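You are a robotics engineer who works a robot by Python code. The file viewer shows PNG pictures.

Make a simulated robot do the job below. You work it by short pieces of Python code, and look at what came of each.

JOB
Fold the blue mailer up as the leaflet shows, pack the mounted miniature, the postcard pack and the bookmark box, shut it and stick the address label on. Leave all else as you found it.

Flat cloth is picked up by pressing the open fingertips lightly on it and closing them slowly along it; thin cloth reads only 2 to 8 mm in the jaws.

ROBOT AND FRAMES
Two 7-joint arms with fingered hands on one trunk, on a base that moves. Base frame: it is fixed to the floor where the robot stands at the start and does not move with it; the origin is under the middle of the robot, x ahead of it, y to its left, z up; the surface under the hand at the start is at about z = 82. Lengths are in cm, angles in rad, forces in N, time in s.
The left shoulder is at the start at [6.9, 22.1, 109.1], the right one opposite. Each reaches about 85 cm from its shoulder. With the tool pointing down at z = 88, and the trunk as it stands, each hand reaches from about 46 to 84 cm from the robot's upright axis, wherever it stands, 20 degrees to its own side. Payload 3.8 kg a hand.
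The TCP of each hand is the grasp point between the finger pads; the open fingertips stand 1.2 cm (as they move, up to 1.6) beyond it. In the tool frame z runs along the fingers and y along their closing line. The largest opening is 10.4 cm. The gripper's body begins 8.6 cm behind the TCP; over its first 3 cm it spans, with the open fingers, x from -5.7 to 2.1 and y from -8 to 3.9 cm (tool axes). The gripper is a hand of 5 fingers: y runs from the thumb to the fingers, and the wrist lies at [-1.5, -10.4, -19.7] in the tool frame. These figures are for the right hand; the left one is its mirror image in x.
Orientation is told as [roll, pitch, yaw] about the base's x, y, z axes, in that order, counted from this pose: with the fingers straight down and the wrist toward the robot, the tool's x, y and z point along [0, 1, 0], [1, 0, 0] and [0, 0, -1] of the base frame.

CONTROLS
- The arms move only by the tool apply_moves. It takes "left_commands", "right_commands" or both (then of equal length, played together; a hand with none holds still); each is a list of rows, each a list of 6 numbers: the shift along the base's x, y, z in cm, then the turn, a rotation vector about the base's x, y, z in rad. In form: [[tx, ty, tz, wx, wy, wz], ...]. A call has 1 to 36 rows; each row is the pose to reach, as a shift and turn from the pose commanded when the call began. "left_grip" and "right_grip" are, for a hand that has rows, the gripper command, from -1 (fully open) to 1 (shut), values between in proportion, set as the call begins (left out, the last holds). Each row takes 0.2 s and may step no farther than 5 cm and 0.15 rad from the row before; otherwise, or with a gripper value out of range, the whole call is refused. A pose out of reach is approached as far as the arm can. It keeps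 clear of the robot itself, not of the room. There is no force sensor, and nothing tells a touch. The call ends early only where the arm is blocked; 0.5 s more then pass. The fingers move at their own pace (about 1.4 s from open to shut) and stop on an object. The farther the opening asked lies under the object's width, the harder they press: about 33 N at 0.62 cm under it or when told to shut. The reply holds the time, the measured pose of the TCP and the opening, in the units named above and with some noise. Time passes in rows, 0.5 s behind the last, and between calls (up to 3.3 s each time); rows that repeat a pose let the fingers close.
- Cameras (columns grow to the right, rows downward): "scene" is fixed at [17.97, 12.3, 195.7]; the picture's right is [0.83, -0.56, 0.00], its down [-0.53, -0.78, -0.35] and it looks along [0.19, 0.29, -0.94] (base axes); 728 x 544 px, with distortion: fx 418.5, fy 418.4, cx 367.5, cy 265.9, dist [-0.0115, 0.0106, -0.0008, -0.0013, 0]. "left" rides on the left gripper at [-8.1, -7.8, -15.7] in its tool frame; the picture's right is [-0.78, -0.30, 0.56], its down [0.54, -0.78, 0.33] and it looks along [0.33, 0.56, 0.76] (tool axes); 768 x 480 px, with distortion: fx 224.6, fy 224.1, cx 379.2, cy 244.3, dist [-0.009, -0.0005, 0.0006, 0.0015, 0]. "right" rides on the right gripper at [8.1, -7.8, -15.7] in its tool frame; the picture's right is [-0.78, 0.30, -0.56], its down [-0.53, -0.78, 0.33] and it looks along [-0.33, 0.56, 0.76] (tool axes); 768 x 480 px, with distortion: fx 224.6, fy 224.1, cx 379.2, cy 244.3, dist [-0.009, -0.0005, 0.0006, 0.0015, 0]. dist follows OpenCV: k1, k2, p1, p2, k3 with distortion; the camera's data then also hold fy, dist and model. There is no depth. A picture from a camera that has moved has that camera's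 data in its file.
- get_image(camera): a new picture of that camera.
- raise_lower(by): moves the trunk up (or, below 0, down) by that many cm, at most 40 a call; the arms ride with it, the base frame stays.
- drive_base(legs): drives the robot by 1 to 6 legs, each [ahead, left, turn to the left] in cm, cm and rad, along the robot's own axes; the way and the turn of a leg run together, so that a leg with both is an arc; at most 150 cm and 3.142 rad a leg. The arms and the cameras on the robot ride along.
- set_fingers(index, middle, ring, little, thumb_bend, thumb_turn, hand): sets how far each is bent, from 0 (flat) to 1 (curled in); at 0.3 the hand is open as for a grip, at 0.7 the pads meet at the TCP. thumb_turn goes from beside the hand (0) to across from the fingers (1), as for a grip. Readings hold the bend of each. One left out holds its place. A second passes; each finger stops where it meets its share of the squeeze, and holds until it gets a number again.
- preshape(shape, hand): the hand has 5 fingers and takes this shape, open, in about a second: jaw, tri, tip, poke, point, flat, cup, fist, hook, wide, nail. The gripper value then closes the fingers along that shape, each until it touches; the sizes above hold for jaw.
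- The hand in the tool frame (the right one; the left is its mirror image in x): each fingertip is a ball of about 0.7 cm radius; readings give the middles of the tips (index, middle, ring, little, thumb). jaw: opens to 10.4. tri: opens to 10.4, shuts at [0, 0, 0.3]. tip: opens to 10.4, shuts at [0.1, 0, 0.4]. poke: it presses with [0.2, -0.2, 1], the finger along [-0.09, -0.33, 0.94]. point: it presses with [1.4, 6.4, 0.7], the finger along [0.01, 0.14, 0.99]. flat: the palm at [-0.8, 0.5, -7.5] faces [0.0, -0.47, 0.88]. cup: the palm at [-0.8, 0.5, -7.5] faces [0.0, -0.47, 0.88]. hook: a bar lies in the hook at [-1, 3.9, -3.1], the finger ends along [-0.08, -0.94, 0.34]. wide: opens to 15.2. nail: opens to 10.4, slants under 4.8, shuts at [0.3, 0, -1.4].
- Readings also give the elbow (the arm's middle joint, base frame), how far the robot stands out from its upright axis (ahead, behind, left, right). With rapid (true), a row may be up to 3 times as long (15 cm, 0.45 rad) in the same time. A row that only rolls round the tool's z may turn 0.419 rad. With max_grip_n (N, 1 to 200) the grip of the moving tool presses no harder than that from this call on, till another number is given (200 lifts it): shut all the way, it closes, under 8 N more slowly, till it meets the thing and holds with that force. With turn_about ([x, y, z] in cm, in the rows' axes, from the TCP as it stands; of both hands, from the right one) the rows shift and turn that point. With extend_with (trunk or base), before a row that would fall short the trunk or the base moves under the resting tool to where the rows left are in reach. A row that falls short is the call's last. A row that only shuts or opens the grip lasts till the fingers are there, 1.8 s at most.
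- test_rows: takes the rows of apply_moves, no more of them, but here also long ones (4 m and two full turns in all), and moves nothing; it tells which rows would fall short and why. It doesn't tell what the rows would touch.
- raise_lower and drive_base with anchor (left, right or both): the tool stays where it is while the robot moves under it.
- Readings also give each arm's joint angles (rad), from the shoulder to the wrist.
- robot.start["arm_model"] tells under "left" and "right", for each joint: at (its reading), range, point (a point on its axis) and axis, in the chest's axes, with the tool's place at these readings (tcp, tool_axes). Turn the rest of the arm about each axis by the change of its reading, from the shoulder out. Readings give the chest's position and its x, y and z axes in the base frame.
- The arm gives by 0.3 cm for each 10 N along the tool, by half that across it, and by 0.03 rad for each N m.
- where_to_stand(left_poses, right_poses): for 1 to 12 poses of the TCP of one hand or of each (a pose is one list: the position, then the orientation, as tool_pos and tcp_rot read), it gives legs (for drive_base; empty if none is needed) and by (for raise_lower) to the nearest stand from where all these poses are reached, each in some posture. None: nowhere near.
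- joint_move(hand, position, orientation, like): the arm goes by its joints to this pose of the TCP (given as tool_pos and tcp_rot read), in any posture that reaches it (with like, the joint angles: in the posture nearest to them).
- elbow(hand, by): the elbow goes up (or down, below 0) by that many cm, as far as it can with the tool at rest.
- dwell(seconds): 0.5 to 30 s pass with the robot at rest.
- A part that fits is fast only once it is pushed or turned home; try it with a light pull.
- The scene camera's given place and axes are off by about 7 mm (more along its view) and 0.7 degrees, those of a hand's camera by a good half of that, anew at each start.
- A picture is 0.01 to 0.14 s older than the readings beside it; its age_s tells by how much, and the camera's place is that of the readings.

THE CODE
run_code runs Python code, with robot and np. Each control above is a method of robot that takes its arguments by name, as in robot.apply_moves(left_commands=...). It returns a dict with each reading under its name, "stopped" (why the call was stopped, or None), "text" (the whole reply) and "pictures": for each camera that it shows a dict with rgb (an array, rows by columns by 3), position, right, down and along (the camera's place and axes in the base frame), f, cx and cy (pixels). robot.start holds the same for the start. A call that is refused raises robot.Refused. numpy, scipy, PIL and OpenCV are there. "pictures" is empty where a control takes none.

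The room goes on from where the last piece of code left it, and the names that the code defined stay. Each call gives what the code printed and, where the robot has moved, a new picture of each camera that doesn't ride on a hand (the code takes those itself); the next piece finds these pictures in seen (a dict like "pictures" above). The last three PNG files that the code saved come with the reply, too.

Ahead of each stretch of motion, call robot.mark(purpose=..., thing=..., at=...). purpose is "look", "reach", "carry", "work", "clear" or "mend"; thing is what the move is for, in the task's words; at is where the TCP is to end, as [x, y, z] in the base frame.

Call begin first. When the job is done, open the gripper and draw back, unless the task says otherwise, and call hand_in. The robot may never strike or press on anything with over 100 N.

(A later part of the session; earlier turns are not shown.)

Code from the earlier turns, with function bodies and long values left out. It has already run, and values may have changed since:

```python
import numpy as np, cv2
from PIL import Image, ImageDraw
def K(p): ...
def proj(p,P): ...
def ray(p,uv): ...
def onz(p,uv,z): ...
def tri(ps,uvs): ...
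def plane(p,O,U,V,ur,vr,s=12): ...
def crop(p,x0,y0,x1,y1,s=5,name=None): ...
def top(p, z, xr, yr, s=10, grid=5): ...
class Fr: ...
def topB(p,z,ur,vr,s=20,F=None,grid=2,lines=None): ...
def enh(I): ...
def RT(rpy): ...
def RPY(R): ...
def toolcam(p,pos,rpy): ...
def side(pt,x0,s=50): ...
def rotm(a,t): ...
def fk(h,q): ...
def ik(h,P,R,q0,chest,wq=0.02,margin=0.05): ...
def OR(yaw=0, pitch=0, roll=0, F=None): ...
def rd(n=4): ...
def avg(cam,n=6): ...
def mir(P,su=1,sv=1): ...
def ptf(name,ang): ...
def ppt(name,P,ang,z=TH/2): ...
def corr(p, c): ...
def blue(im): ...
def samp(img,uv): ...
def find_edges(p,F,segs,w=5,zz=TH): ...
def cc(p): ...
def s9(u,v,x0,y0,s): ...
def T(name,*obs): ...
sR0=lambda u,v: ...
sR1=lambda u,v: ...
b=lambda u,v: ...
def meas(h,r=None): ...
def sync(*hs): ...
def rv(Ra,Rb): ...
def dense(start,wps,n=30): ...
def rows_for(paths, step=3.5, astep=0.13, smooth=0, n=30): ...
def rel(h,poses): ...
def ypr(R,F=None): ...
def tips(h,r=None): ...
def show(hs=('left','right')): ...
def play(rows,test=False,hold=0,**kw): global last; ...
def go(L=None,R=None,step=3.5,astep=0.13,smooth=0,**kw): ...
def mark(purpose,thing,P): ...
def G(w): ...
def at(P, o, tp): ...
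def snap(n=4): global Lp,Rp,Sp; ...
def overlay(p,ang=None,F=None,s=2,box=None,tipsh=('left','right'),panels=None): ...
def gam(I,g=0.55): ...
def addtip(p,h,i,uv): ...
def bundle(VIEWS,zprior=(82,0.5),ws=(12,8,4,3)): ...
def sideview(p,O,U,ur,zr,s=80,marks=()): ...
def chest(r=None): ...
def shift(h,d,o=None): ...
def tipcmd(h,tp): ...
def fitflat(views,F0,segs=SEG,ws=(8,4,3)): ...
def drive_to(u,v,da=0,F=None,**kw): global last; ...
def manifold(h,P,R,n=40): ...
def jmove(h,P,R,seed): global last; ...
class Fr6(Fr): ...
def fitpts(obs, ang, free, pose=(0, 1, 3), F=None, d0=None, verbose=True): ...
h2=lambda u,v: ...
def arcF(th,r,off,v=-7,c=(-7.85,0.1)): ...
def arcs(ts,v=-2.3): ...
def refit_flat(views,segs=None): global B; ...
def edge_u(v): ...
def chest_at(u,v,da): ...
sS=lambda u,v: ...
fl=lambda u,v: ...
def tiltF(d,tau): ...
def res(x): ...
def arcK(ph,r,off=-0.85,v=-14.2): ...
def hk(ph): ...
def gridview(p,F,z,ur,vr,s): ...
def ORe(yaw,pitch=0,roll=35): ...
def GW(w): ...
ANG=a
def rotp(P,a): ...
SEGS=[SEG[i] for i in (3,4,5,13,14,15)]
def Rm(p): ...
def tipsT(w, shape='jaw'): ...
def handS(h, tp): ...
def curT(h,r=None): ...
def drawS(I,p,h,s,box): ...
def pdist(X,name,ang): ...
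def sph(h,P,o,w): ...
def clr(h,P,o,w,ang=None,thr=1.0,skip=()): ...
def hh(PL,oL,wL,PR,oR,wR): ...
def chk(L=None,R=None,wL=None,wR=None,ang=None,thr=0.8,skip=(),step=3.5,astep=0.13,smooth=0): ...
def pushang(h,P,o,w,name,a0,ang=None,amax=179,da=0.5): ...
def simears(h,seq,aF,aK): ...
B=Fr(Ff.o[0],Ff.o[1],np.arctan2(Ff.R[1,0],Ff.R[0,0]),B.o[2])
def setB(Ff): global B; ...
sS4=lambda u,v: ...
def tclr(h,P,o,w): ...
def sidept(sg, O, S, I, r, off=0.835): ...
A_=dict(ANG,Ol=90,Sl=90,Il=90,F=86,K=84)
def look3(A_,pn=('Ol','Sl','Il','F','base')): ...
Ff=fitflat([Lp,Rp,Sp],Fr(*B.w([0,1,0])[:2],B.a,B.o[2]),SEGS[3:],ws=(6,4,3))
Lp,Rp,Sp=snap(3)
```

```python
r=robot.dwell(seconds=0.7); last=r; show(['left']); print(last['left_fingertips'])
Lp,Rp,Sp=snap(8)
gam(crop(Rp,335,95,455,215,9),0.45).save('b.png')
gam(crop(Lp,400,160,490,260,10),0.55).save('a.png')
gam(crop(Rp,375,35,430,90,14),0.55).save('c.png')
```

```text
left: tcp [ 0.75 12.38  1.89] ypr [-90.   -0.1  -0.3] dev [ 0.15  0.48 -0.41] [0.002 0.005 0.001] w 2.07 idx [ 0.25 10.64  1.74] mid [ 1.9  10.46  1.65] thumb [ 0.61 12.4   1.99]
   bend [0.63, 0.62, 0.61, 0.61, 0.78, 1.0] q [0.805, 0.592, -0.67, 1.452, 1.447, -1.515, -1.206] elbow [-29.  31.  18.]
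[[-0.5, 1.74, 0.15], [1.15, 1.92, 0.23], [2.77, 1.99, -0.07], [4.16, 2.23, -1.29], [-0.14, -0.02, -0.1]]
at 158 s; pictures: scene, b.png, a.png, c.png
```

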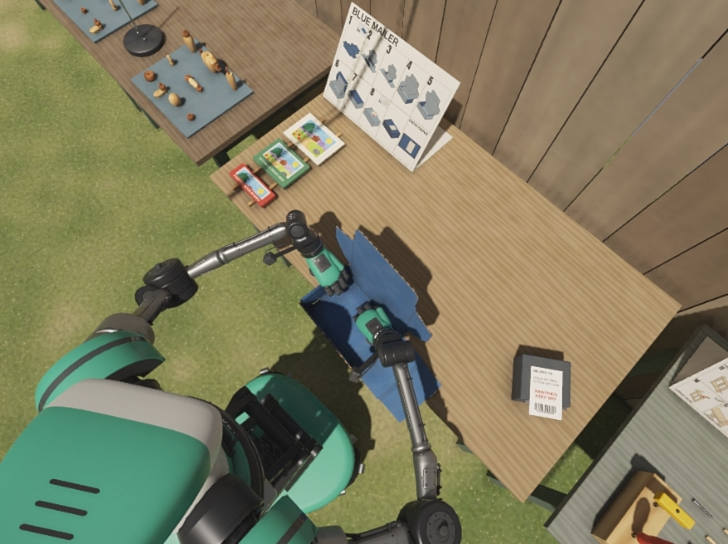

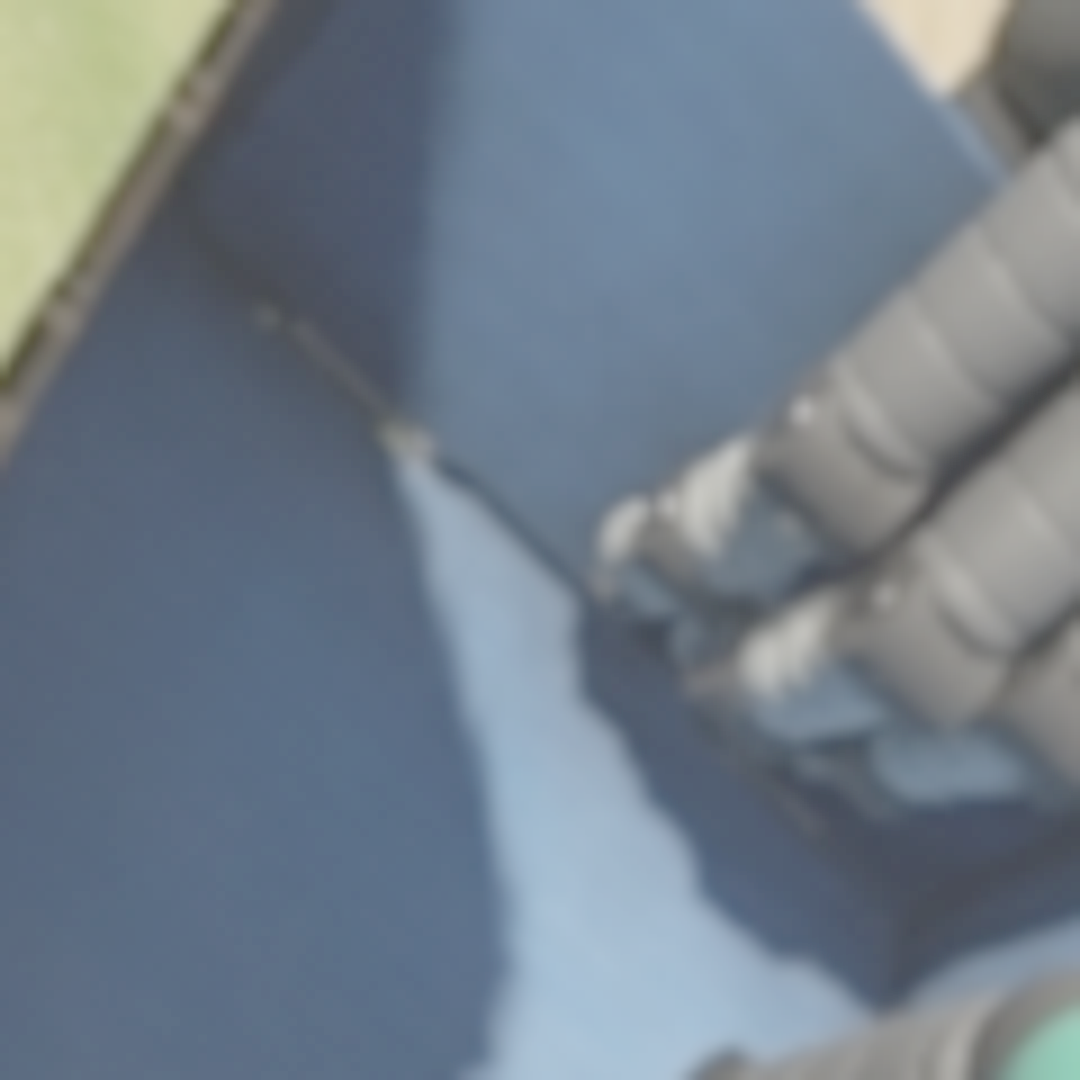

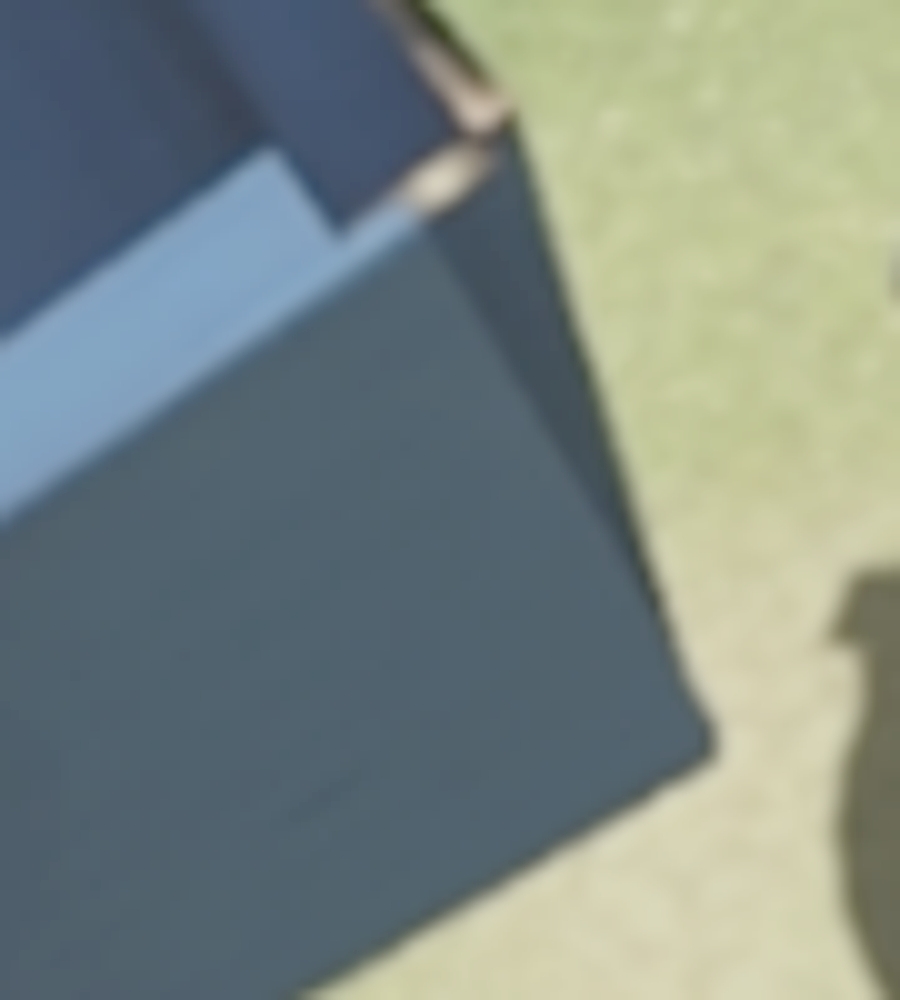

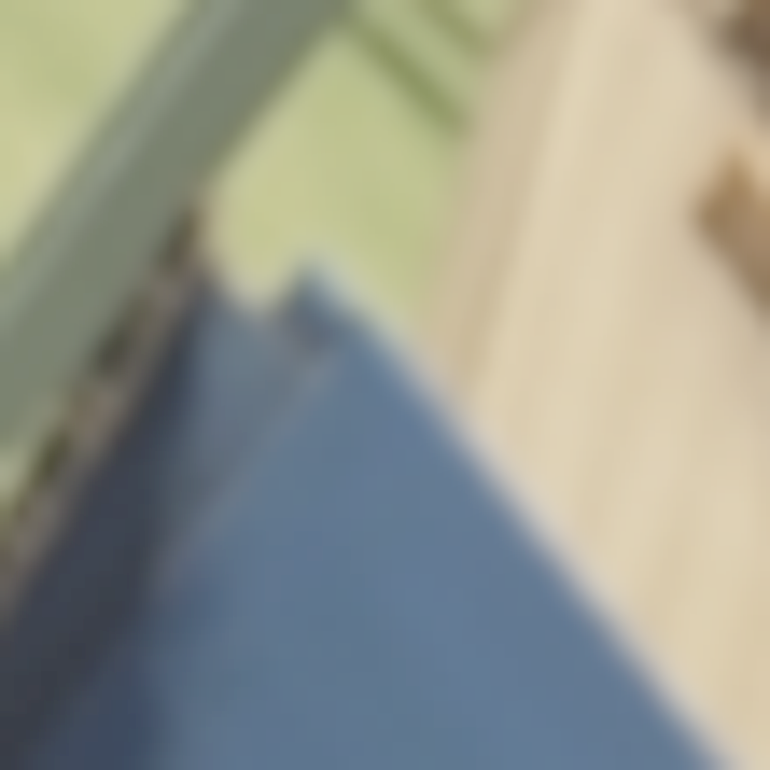

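```python
Ff=fitflat([Lp,Rp,Sp],B,SEGS[3:],ws=(6,4,3)); print(np.round(B.l(Ff.o),2),np.degrees(Ff.a-B.a))
setB(Ff); ANG.update(Sl=90,Il=90); show()
def drawslots(I,p,box,s):
    d=ImageDraw.Draw(I)
    for sv in (1,-1):
        for su in (1,-1):
            P=np.array([(2.55,11.3),(5.75,11.3),(5.75,11.8),(2.55,11.8),(2.55,11.3)])*[su,sv]
            uv=proj(cc(p),B.w(np.c_[P,np.full(5,0.19)])); d.line([((u-box[0]+.5)*s-.5,(v-box[1]+.5)*s-.5) for u,v in uv],fill=(255,0,255))
    return I
bx=(335,35,500,215); drawslots(gam(overlay(Rp,ANG,s=6,box=bx,panels=('Il','Sl','Ol'),tipsh=()),0.45),Rp,bx,6).save('b.png')
bx=(280,100,560,400); gam(overlay(Lp,ANG,s=4,box=bx,panels=('Ol','Sl','Il','F','base')),0.55).save('a.png')
bx=(285,245,405,365); gam(overlay(Sp,ANG,s=9,box=bx,panels=('Ol','Sl','Il','F','base')),0.7).save('c.png')
```

```text
[1, 17] 0.3892164268198863
[ 0.23 -0.37  0.  ] -0.23094248670640638
left: tcp [ 0.46 12.75  1.89] ypr [-89.7  -0.1  -0.3] dev [ 0.15  0.48 -0.41] [0.002 0.005 0.001] w 2.07 idx [-0.03 11.    1.74] mid [ 1.62 10.83  1.65] thumb [ 0.32 12.76  1.99]
   bend [0.63, 0.62, 0.61, 0.61, 0.78, 1.0] q [0.805, 0.592, -0.67, 1.452, 1.447, -1.515, -1.206] elbow [-30.  31.  18.]
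right: tcp [ 1.82 -5.    1.39] ypr [86.   0.5 -6.2] dev [0.12 0.05 0.89] [ 0.008 -0.004 -0.001] w 6.11 idx [ 1.46 -1.24  1.09] mid [ 3.18 -1.03  1.16] thumb [ 1.62 -8.89  1.06]
   bend [0.47, 0.45, 0.44, 0.44, 0.47, 1.0] q [1.101, 0.73, -1.299, 1.745, 1.335, -0.881, -0.499] elbow [-16. -44.  24.]
at 158 s; pictures: b.png, a.png, c.png
```

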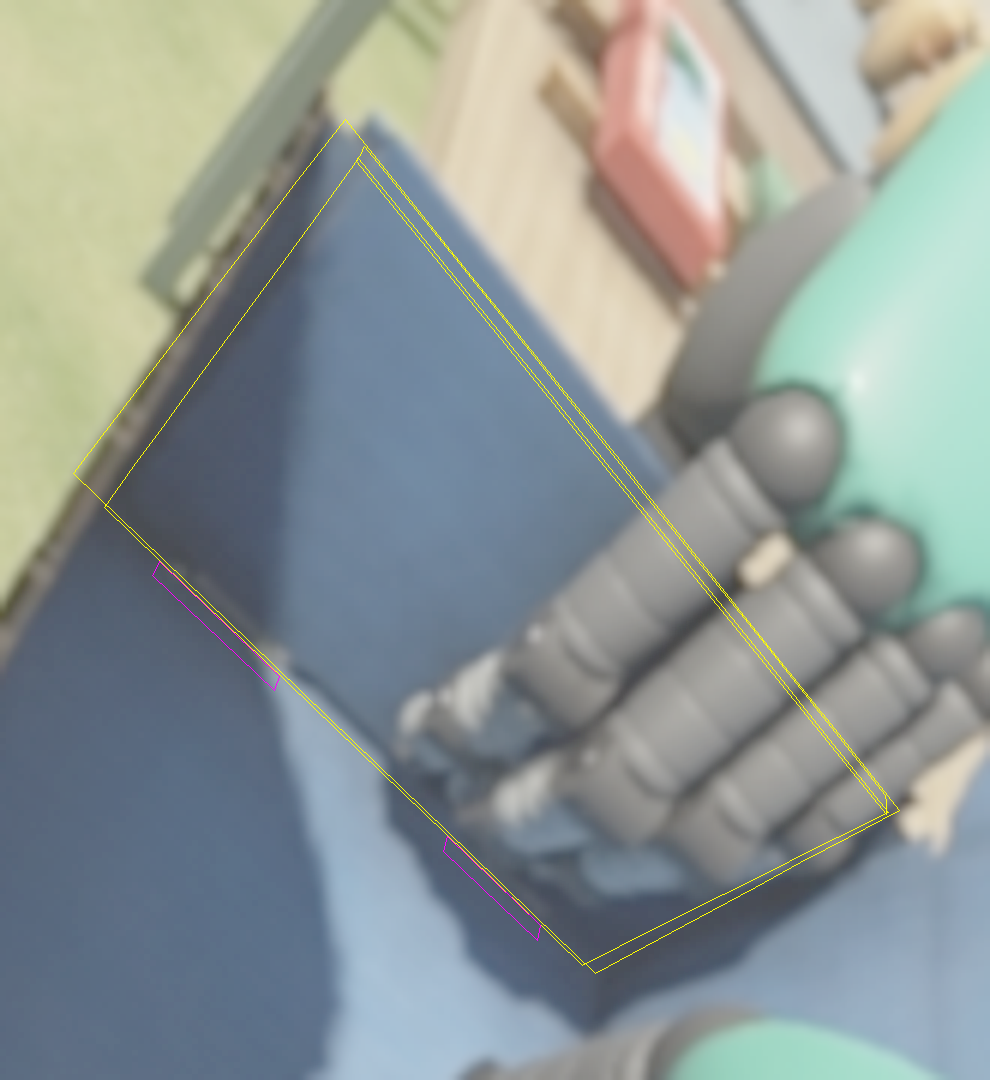

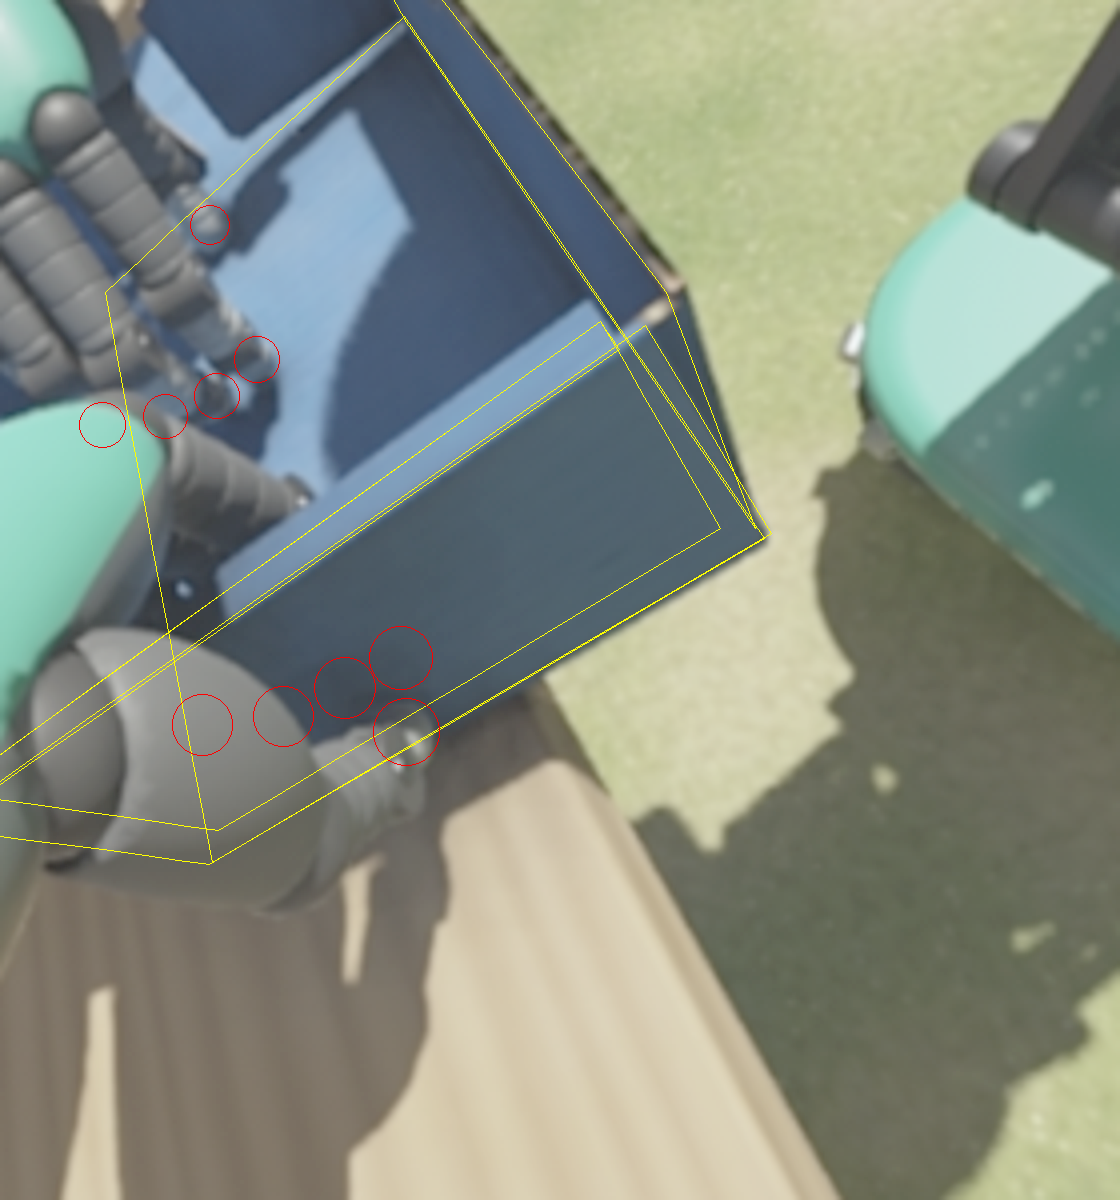

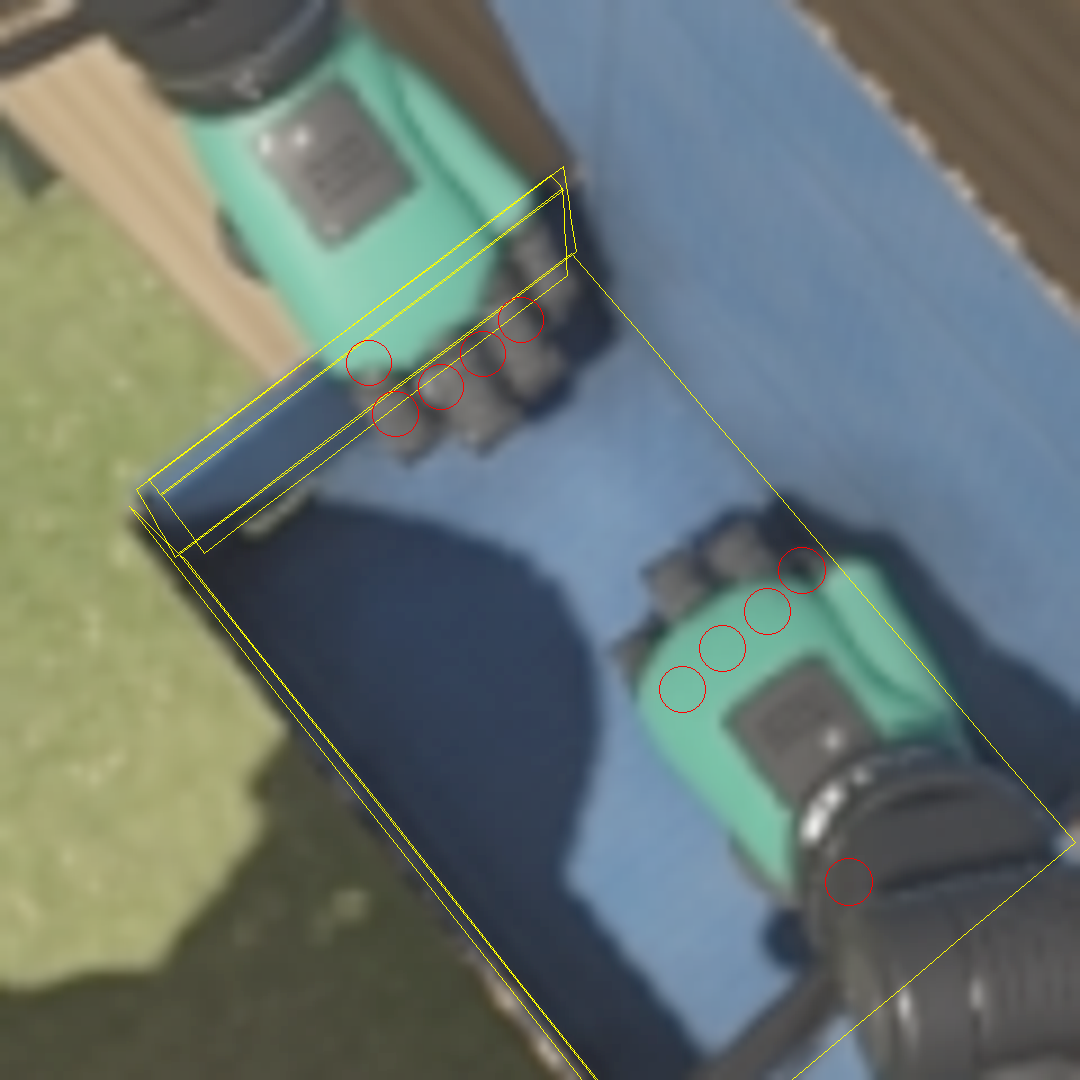

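```python
mark('work','blue mailer',(0.45,12.6,1.5))
r=go([((0.45,12.6,1.45),OR(-90,0,0))],None,step=0.45,hold=1)
show(['left'])
Lp,Rp,Sp=snap(4)
bx=(335,35,500,215); drawslots(gam(overlay(Rp,ANG,s=6,box=bx,panels=('Il','Sl','Ol'),tipsh=()),0.45),Rp,bx,6).save('a.png')
mark('clear','blue mailer',(0.45,12.2,1.8))
r=go([((0.45,12.2,1.8),OR(-90,0,0))],None,step=0.2,left_grip=G(3.6),hold=2)
show(['left'])
Lp,Rp,Sp=snap(4)
drawslots(gam(overlay(Rp,ANG,s=6,box=bx,panels=('Il','Sl','Ol'),tipsh=('left',)),0.45),Rp,bx,6).save('b.png')
bx=(285,245,405,365); gam(overlay(Sp,ANG,s=9,box=bx,panels=('Ol','Sl','Il','F','base')),0.7).save('c.png')
```

```text
["left joints allow a turn about the tool's z of: [2.094, -3.142]"]
left: tcp [ 0.47 12.7   1.86] ypr [-90.    0.5   0.1] dev [0.02 0.1  0.41] [-0.008 -0.002  0.001] w 1.63 idx [ 0.02 10.95  1.57] mid [ 1.46 10.87  1.55] thumb [ 0.33 12.69  1.83]
   bend [0.63, 0.62, 0.62, 0.63, 0.73, 1.0] q [0.803, 0.59, -0.667, 1.443, 1.454, -1.511, -1.222] elbow [-30.  31.  18.]
["left joints allow a turn about the tool's z of: [2.094, -2.967]"]
left: tcp [ 0.52 12.3   2.02] ypr [-89.9   0.2   0. ] dev [0.07 0.1  0.22] [-0.003 -0.     0.002] w 4.21 idx [-0.12  9.14  1.54] mid [1.63 9.27 1.62] thumb [ 0.51 14.84  1.76]
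   bend [0.52, 0.52, 0.54, 0.56, 0.56, 1.0] q [0.803, 0.583, -0.672, 1.447, 1.445, -1.508, -1.21] elbow [-30.  31.  18.]
at 161 s; pictures: scene, a.png, b.png, c.png
```

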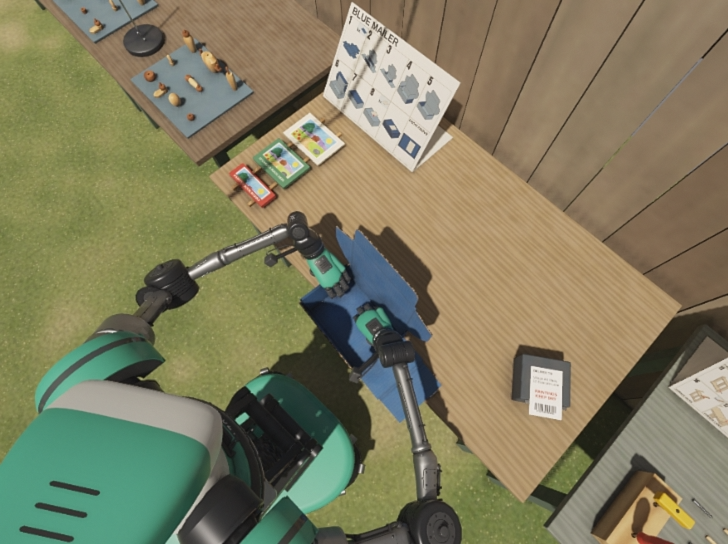

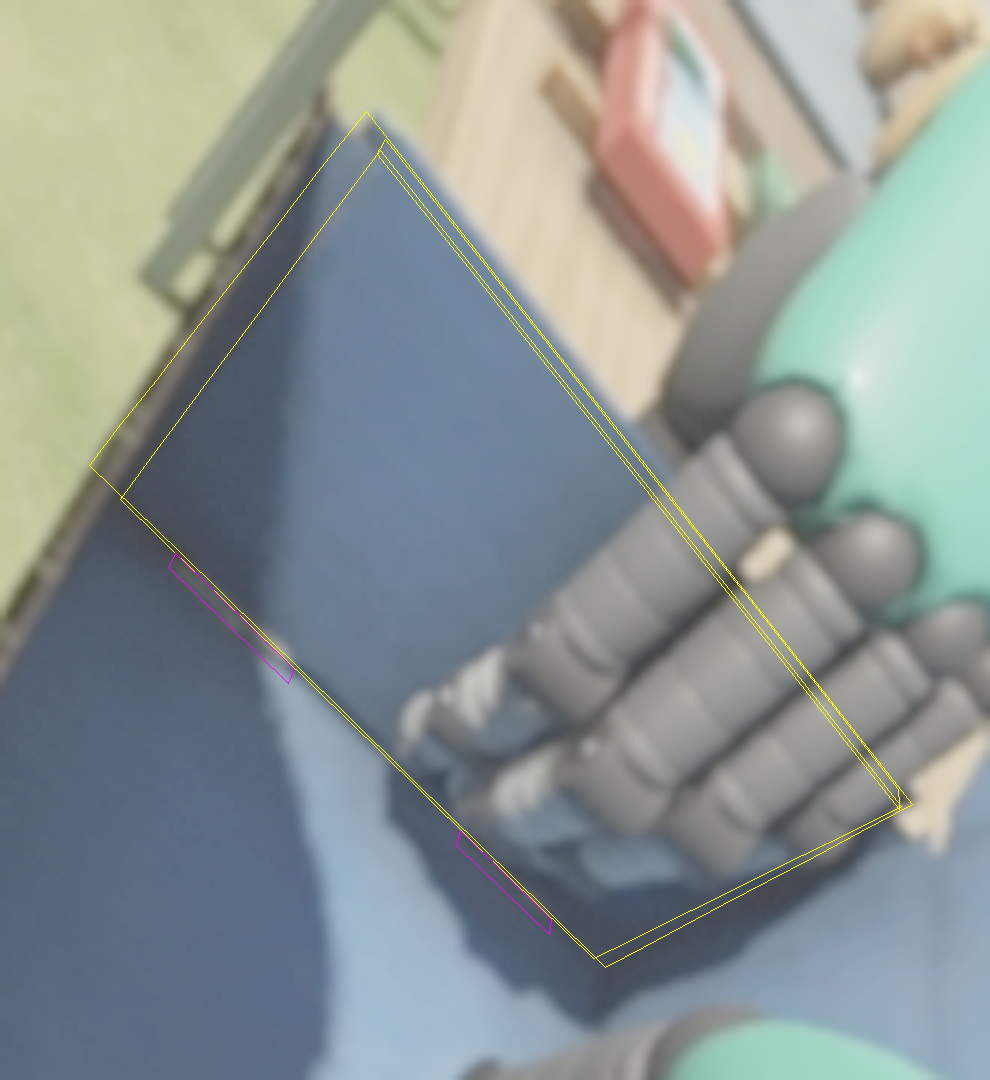

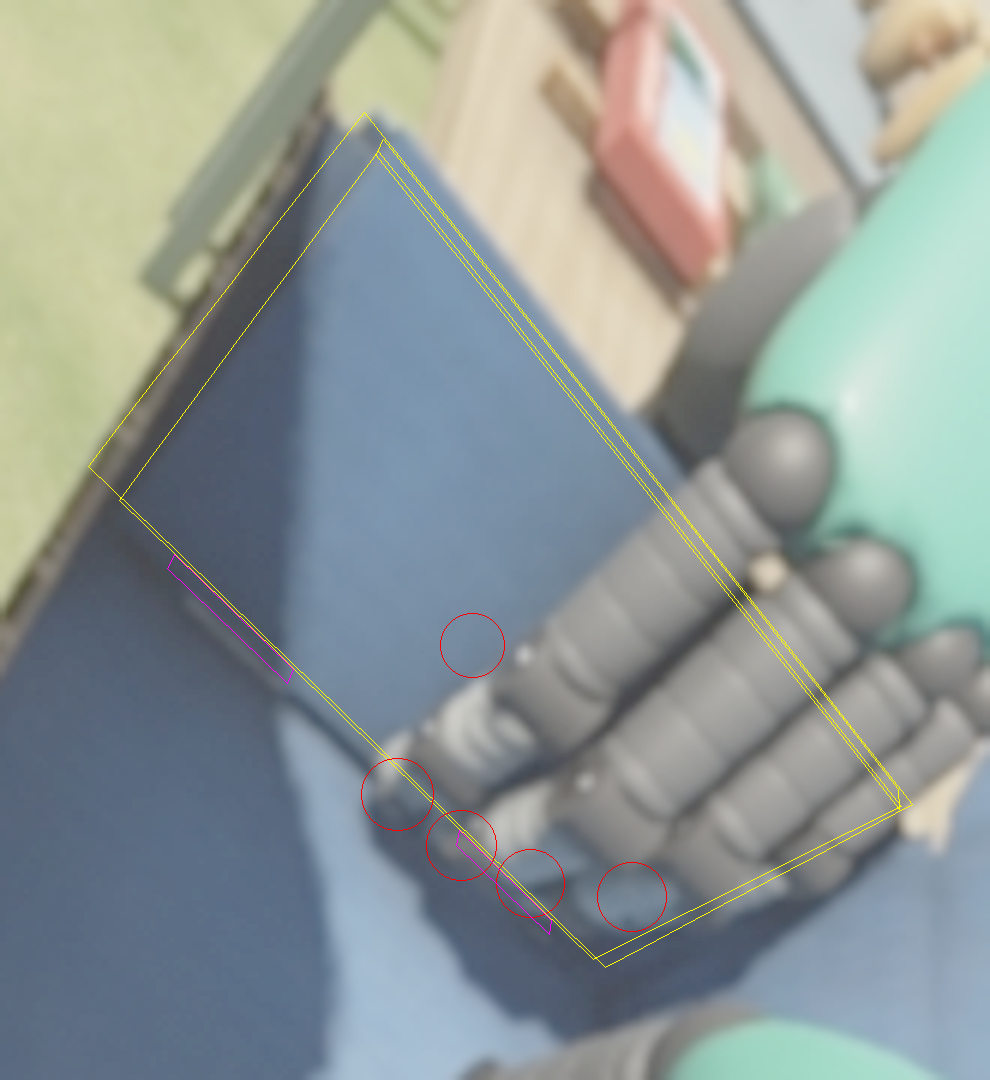

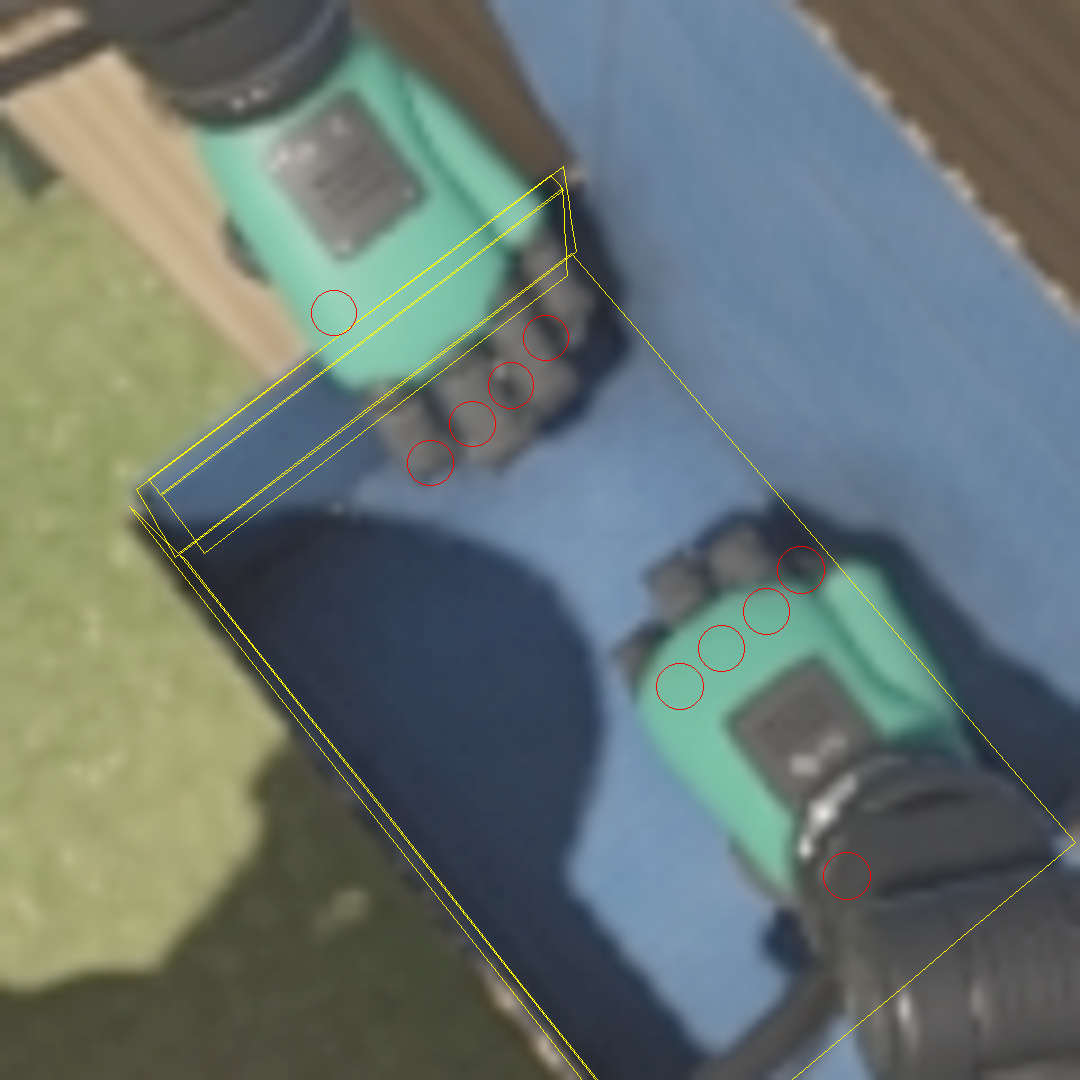

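```python
R_rel=Rp; S_rel=Sp; L_rel=Lp
mark('mend','blue mailer',(0.45,13.9,1.9))
r=go([((0.45,13.0,1.85),OR(-90,0,0))],None,step=0.4)
show()
Lp,Rp,Sp=snap(4); R_1=Rp
bx=(335,35,500,215); drawslots(gam(overlay(Rp,ANG,s=6,box=bx,panels=('Il','Sl','Ol'),tipsh=('left',)),0.45),Rp,bx,6).save('a.png')
r=go([((0.45,13.8,1.8),OR(-90,0,0))],None,step=0.4)
show()
Lp,Rp,Sp=snap(4); R_2=Rp
drawslots(gam(overlay(Rp,ANG,s=6,box=bx,panels=('Il','Sl','Ol'),tipsh=('left',)),0.45),Rp,bx,6).save('b.png')
bx=(285,245,405,365); gam(overlay(Sp,ANG,s=9,box=bx,panels=('Ol','Sl','Il','F','base')),0.7).save('c.png')
```

```text
["left joints allow a turn about the tool's z of: [2.094, -3.142]"]
left: tcp [ 0.58 13.1   1.83] ypr [-89.8   0.2   0. ] dev [ 0.13  0.1  -0.02] [-0.003 -0.     0.004] w 3.55 idx [-0.08 10.62  1.51] mid [ 1.8  10.62  1.4 ] thumb [ 0.56 15.64  1.57]
   bend [0.57, 0.56, 0.56, 0.56, 0.57, 1.0] q [0.805, 0.595, -0.665, 1.438, 1.454, -1.515, -1.227] elbow [-30.  31.  18.]
right: tcp [ 1.8  -4.97  1.42] ypr [86.1  0.4 -6.2] dev [0.1  0.07 0.92] [ 0.007 -0.004 -0.   ] w 6.11 idx [ 1.45 -1.12  1.16] mid [ 3.16 -1.01  1.18] thumb [ 1.67 -8.74  1.14]
   bend [0.47, 0.45, 0.44, 0.44, 0.47, 1.0] q [1.101, 0.728, -1.3, 1.744, 1.332, -0.883, -0.496] elbow [-16. -44.  24.]
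["left joints allow a turn about the tool's z of: [1.92, -3.142]"]
left: tcp [ 0.58 13.59  1.9 ] ypr [-90.1   0.3  -0.1] dev [ 0.13 -0.21  0.1 ] [-0.006  0.001 -0.001] w 3.65 idx [-0.17 10.95  1.5 ] mid [ 1.65 10.84  1.51] thumb [ 0.57 16.13  1.63]
   bend [0.54, 0.55, 0.55, 0.56, 0.57, 1.0] q [0.801, 0.602, -0.66, 1.433, 1.461, -1.518, -1.241] elbow [-30.  32.  19.]
right: tcp [ 1.8  -5.    1.43] ypr [86.1  0.4 -6.2] dev [0.1  0.04 0.93] [ 0.007 -0.004 -0.   ] w 6.11 idx [ 1.45 -1.15  1.17] mid [ 3.16 -1.04  1.19] thumb [ 1.67 -8.77  1.15]
   bend [0.46, 0.45, 0.44, 0.44, 0.47, 1.0] q [1.101, 0.726, -1.3, 1.744, 1.332, -0.883, -0.496] elbow [-16. -44.  24.]
at 163 s; pictures: scene, a.png, b.png, c.png
```

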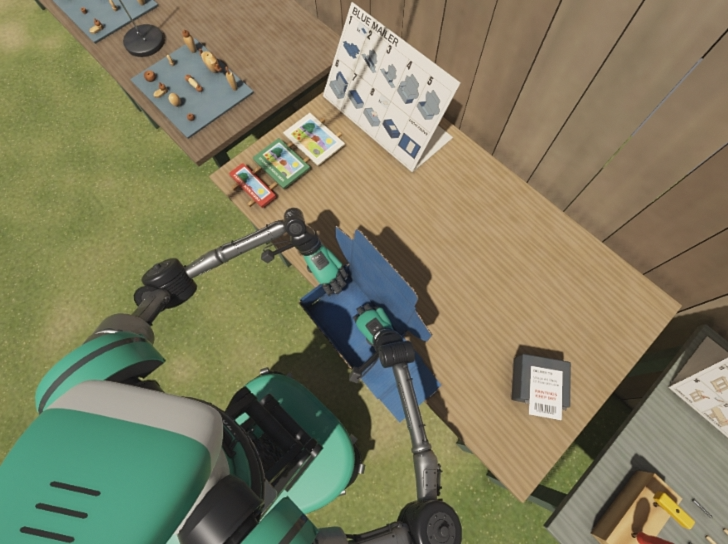

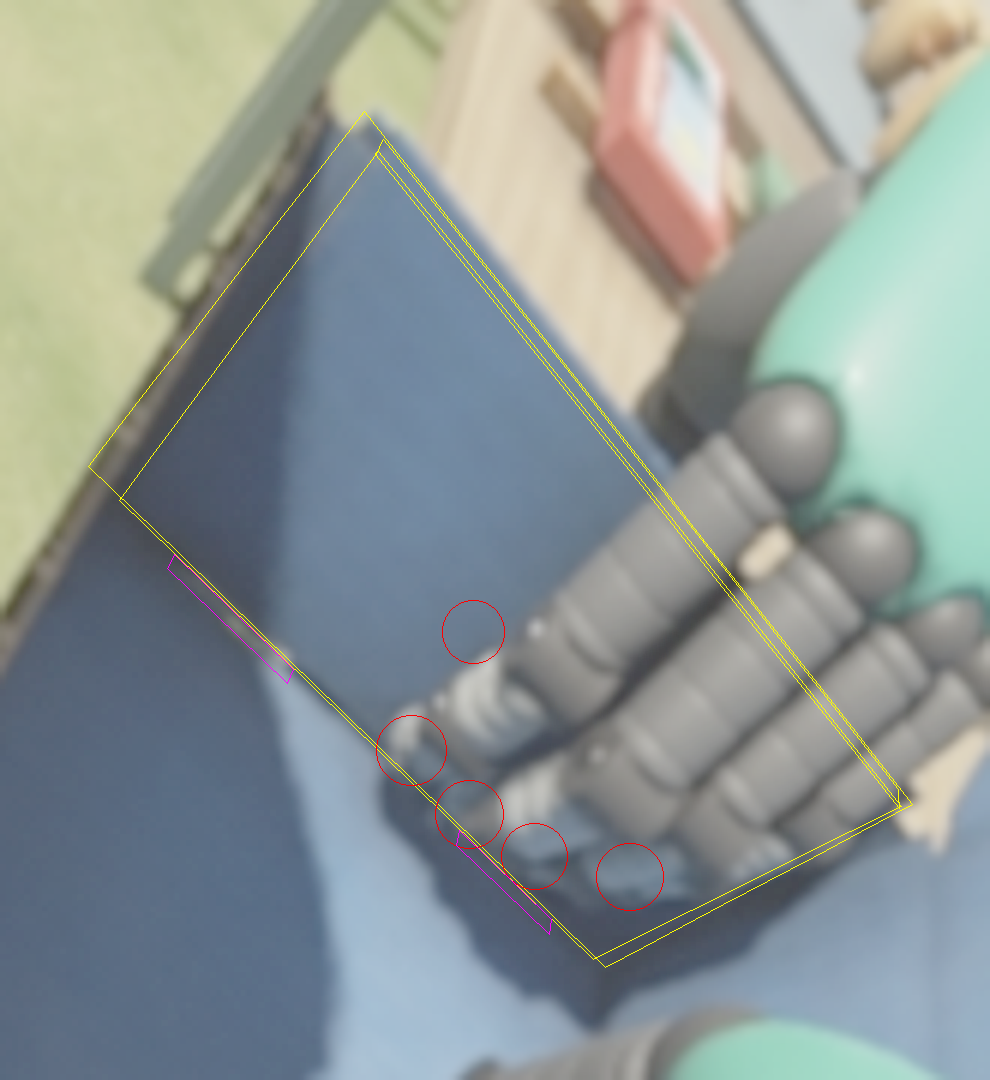

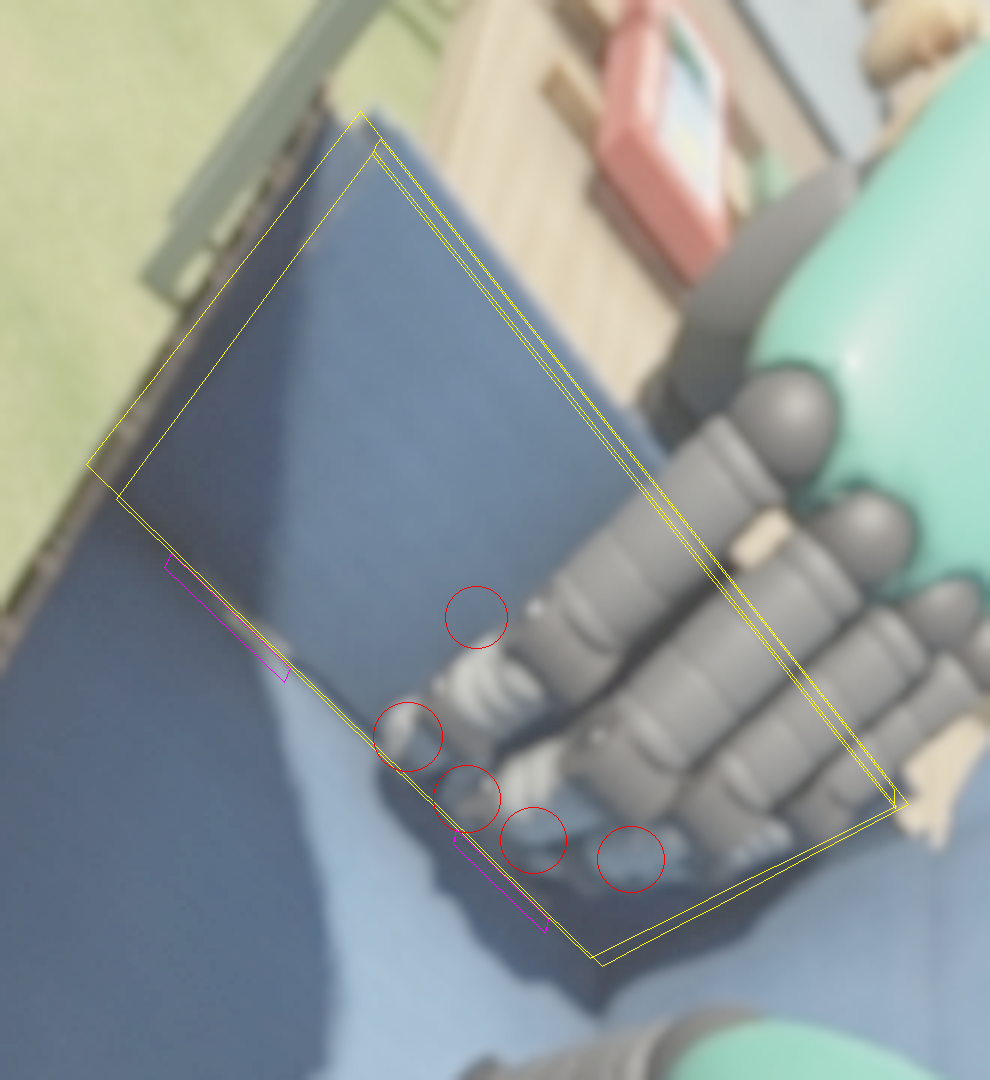

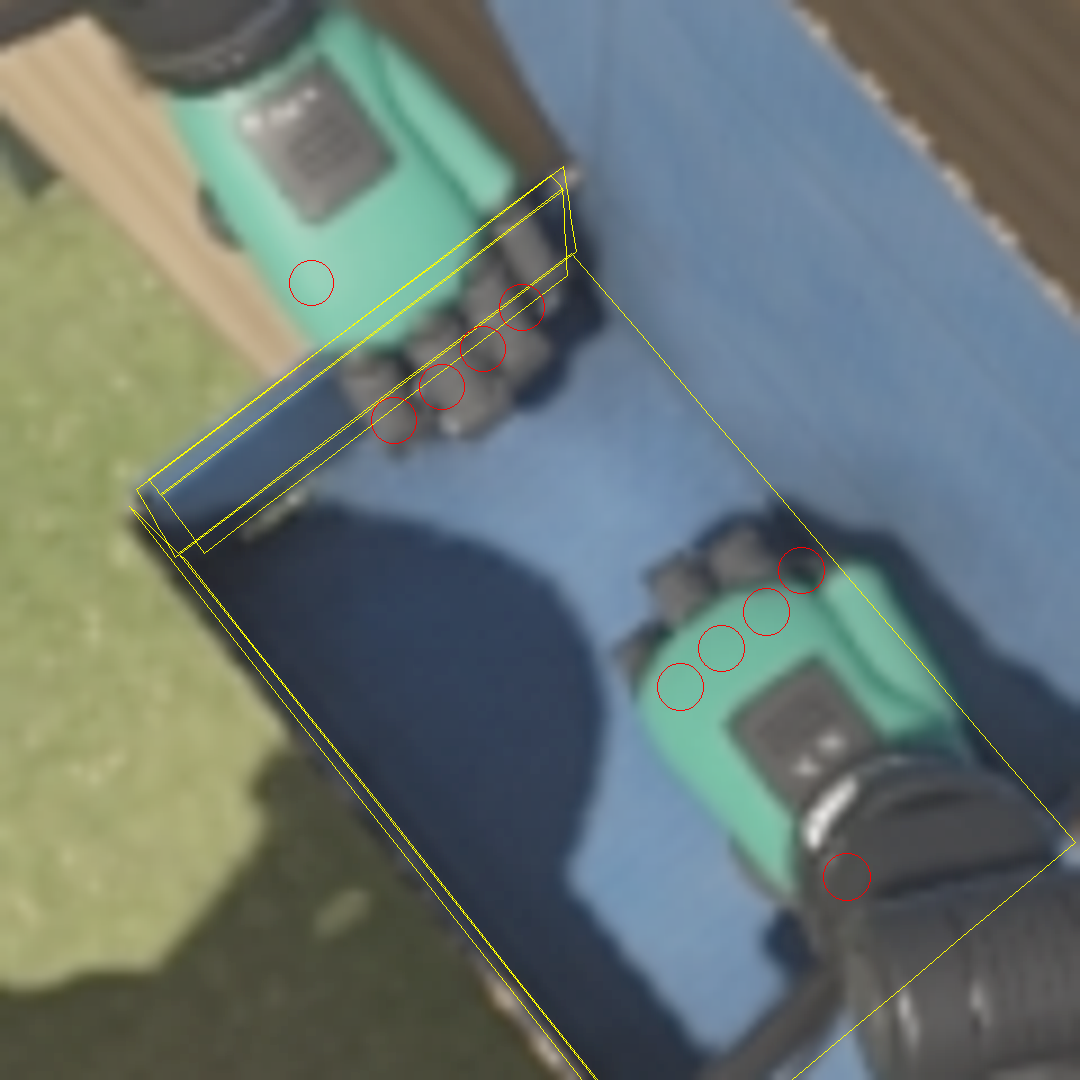

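```python
def strip(ps,bx,s,g=0.45):
    Is=[gam(crop(p,*bx,s),g) for p in ps]; W_=sum(i.width for i in Is); O_=Image.new('RGB',(W_,Is[0].height)); x=0
    for i in Is: O_.paste(i,(x,0)); x+=i.width
    return O_
strip([R_rel,R_1,R_2],(380,40,425,85),11).save('a.png')
strip([R_rel,R_1,R_2],(352,115,407,175),9,0.4).save('b.png')
def edgepos(p,P0,P1,n=12,w=5):
    im=p['rgb'].astype(float); f_=im[...,2]-im[...,0]
    P0=np.array(P0,float);P1=np.array(P1,float); t=(P1-P0)/np.linalg.norm(P1-P0); nn=np.array([-t[1],t[0]])
    from scipy.ndimage import map_coordinates
    ss=np.linspace(-w,w,101); prof=np.mean([map_coordinates(f_,[(P0+(P1-P0)*k)[1]+ss*nn[1],(P0+(P1-P0)*k)[0]+ss*nn[0]],order=1) for k in np.linspace(0,1,n)],0)
    mid=(prof[:10].mean()+prof[-10:].mean())/2; return round(float(ss[np.argmin(np.abs(prof-mid))]),2)
for nm,p in (('rel',R_rel),('1',R_1),('2',R_2)):
    print(nm,'top',edgepos(p,(410,66),(436,100)),'front wall',edgepos(p,(350,112),(372,78),w=3))
```

```text
rel top -0.3 front wall -0.72
1 top 0.2 front wall -0.72
2 top 0.0 front wall -0.78
at 163 s; pictures: a.png, b.png
```

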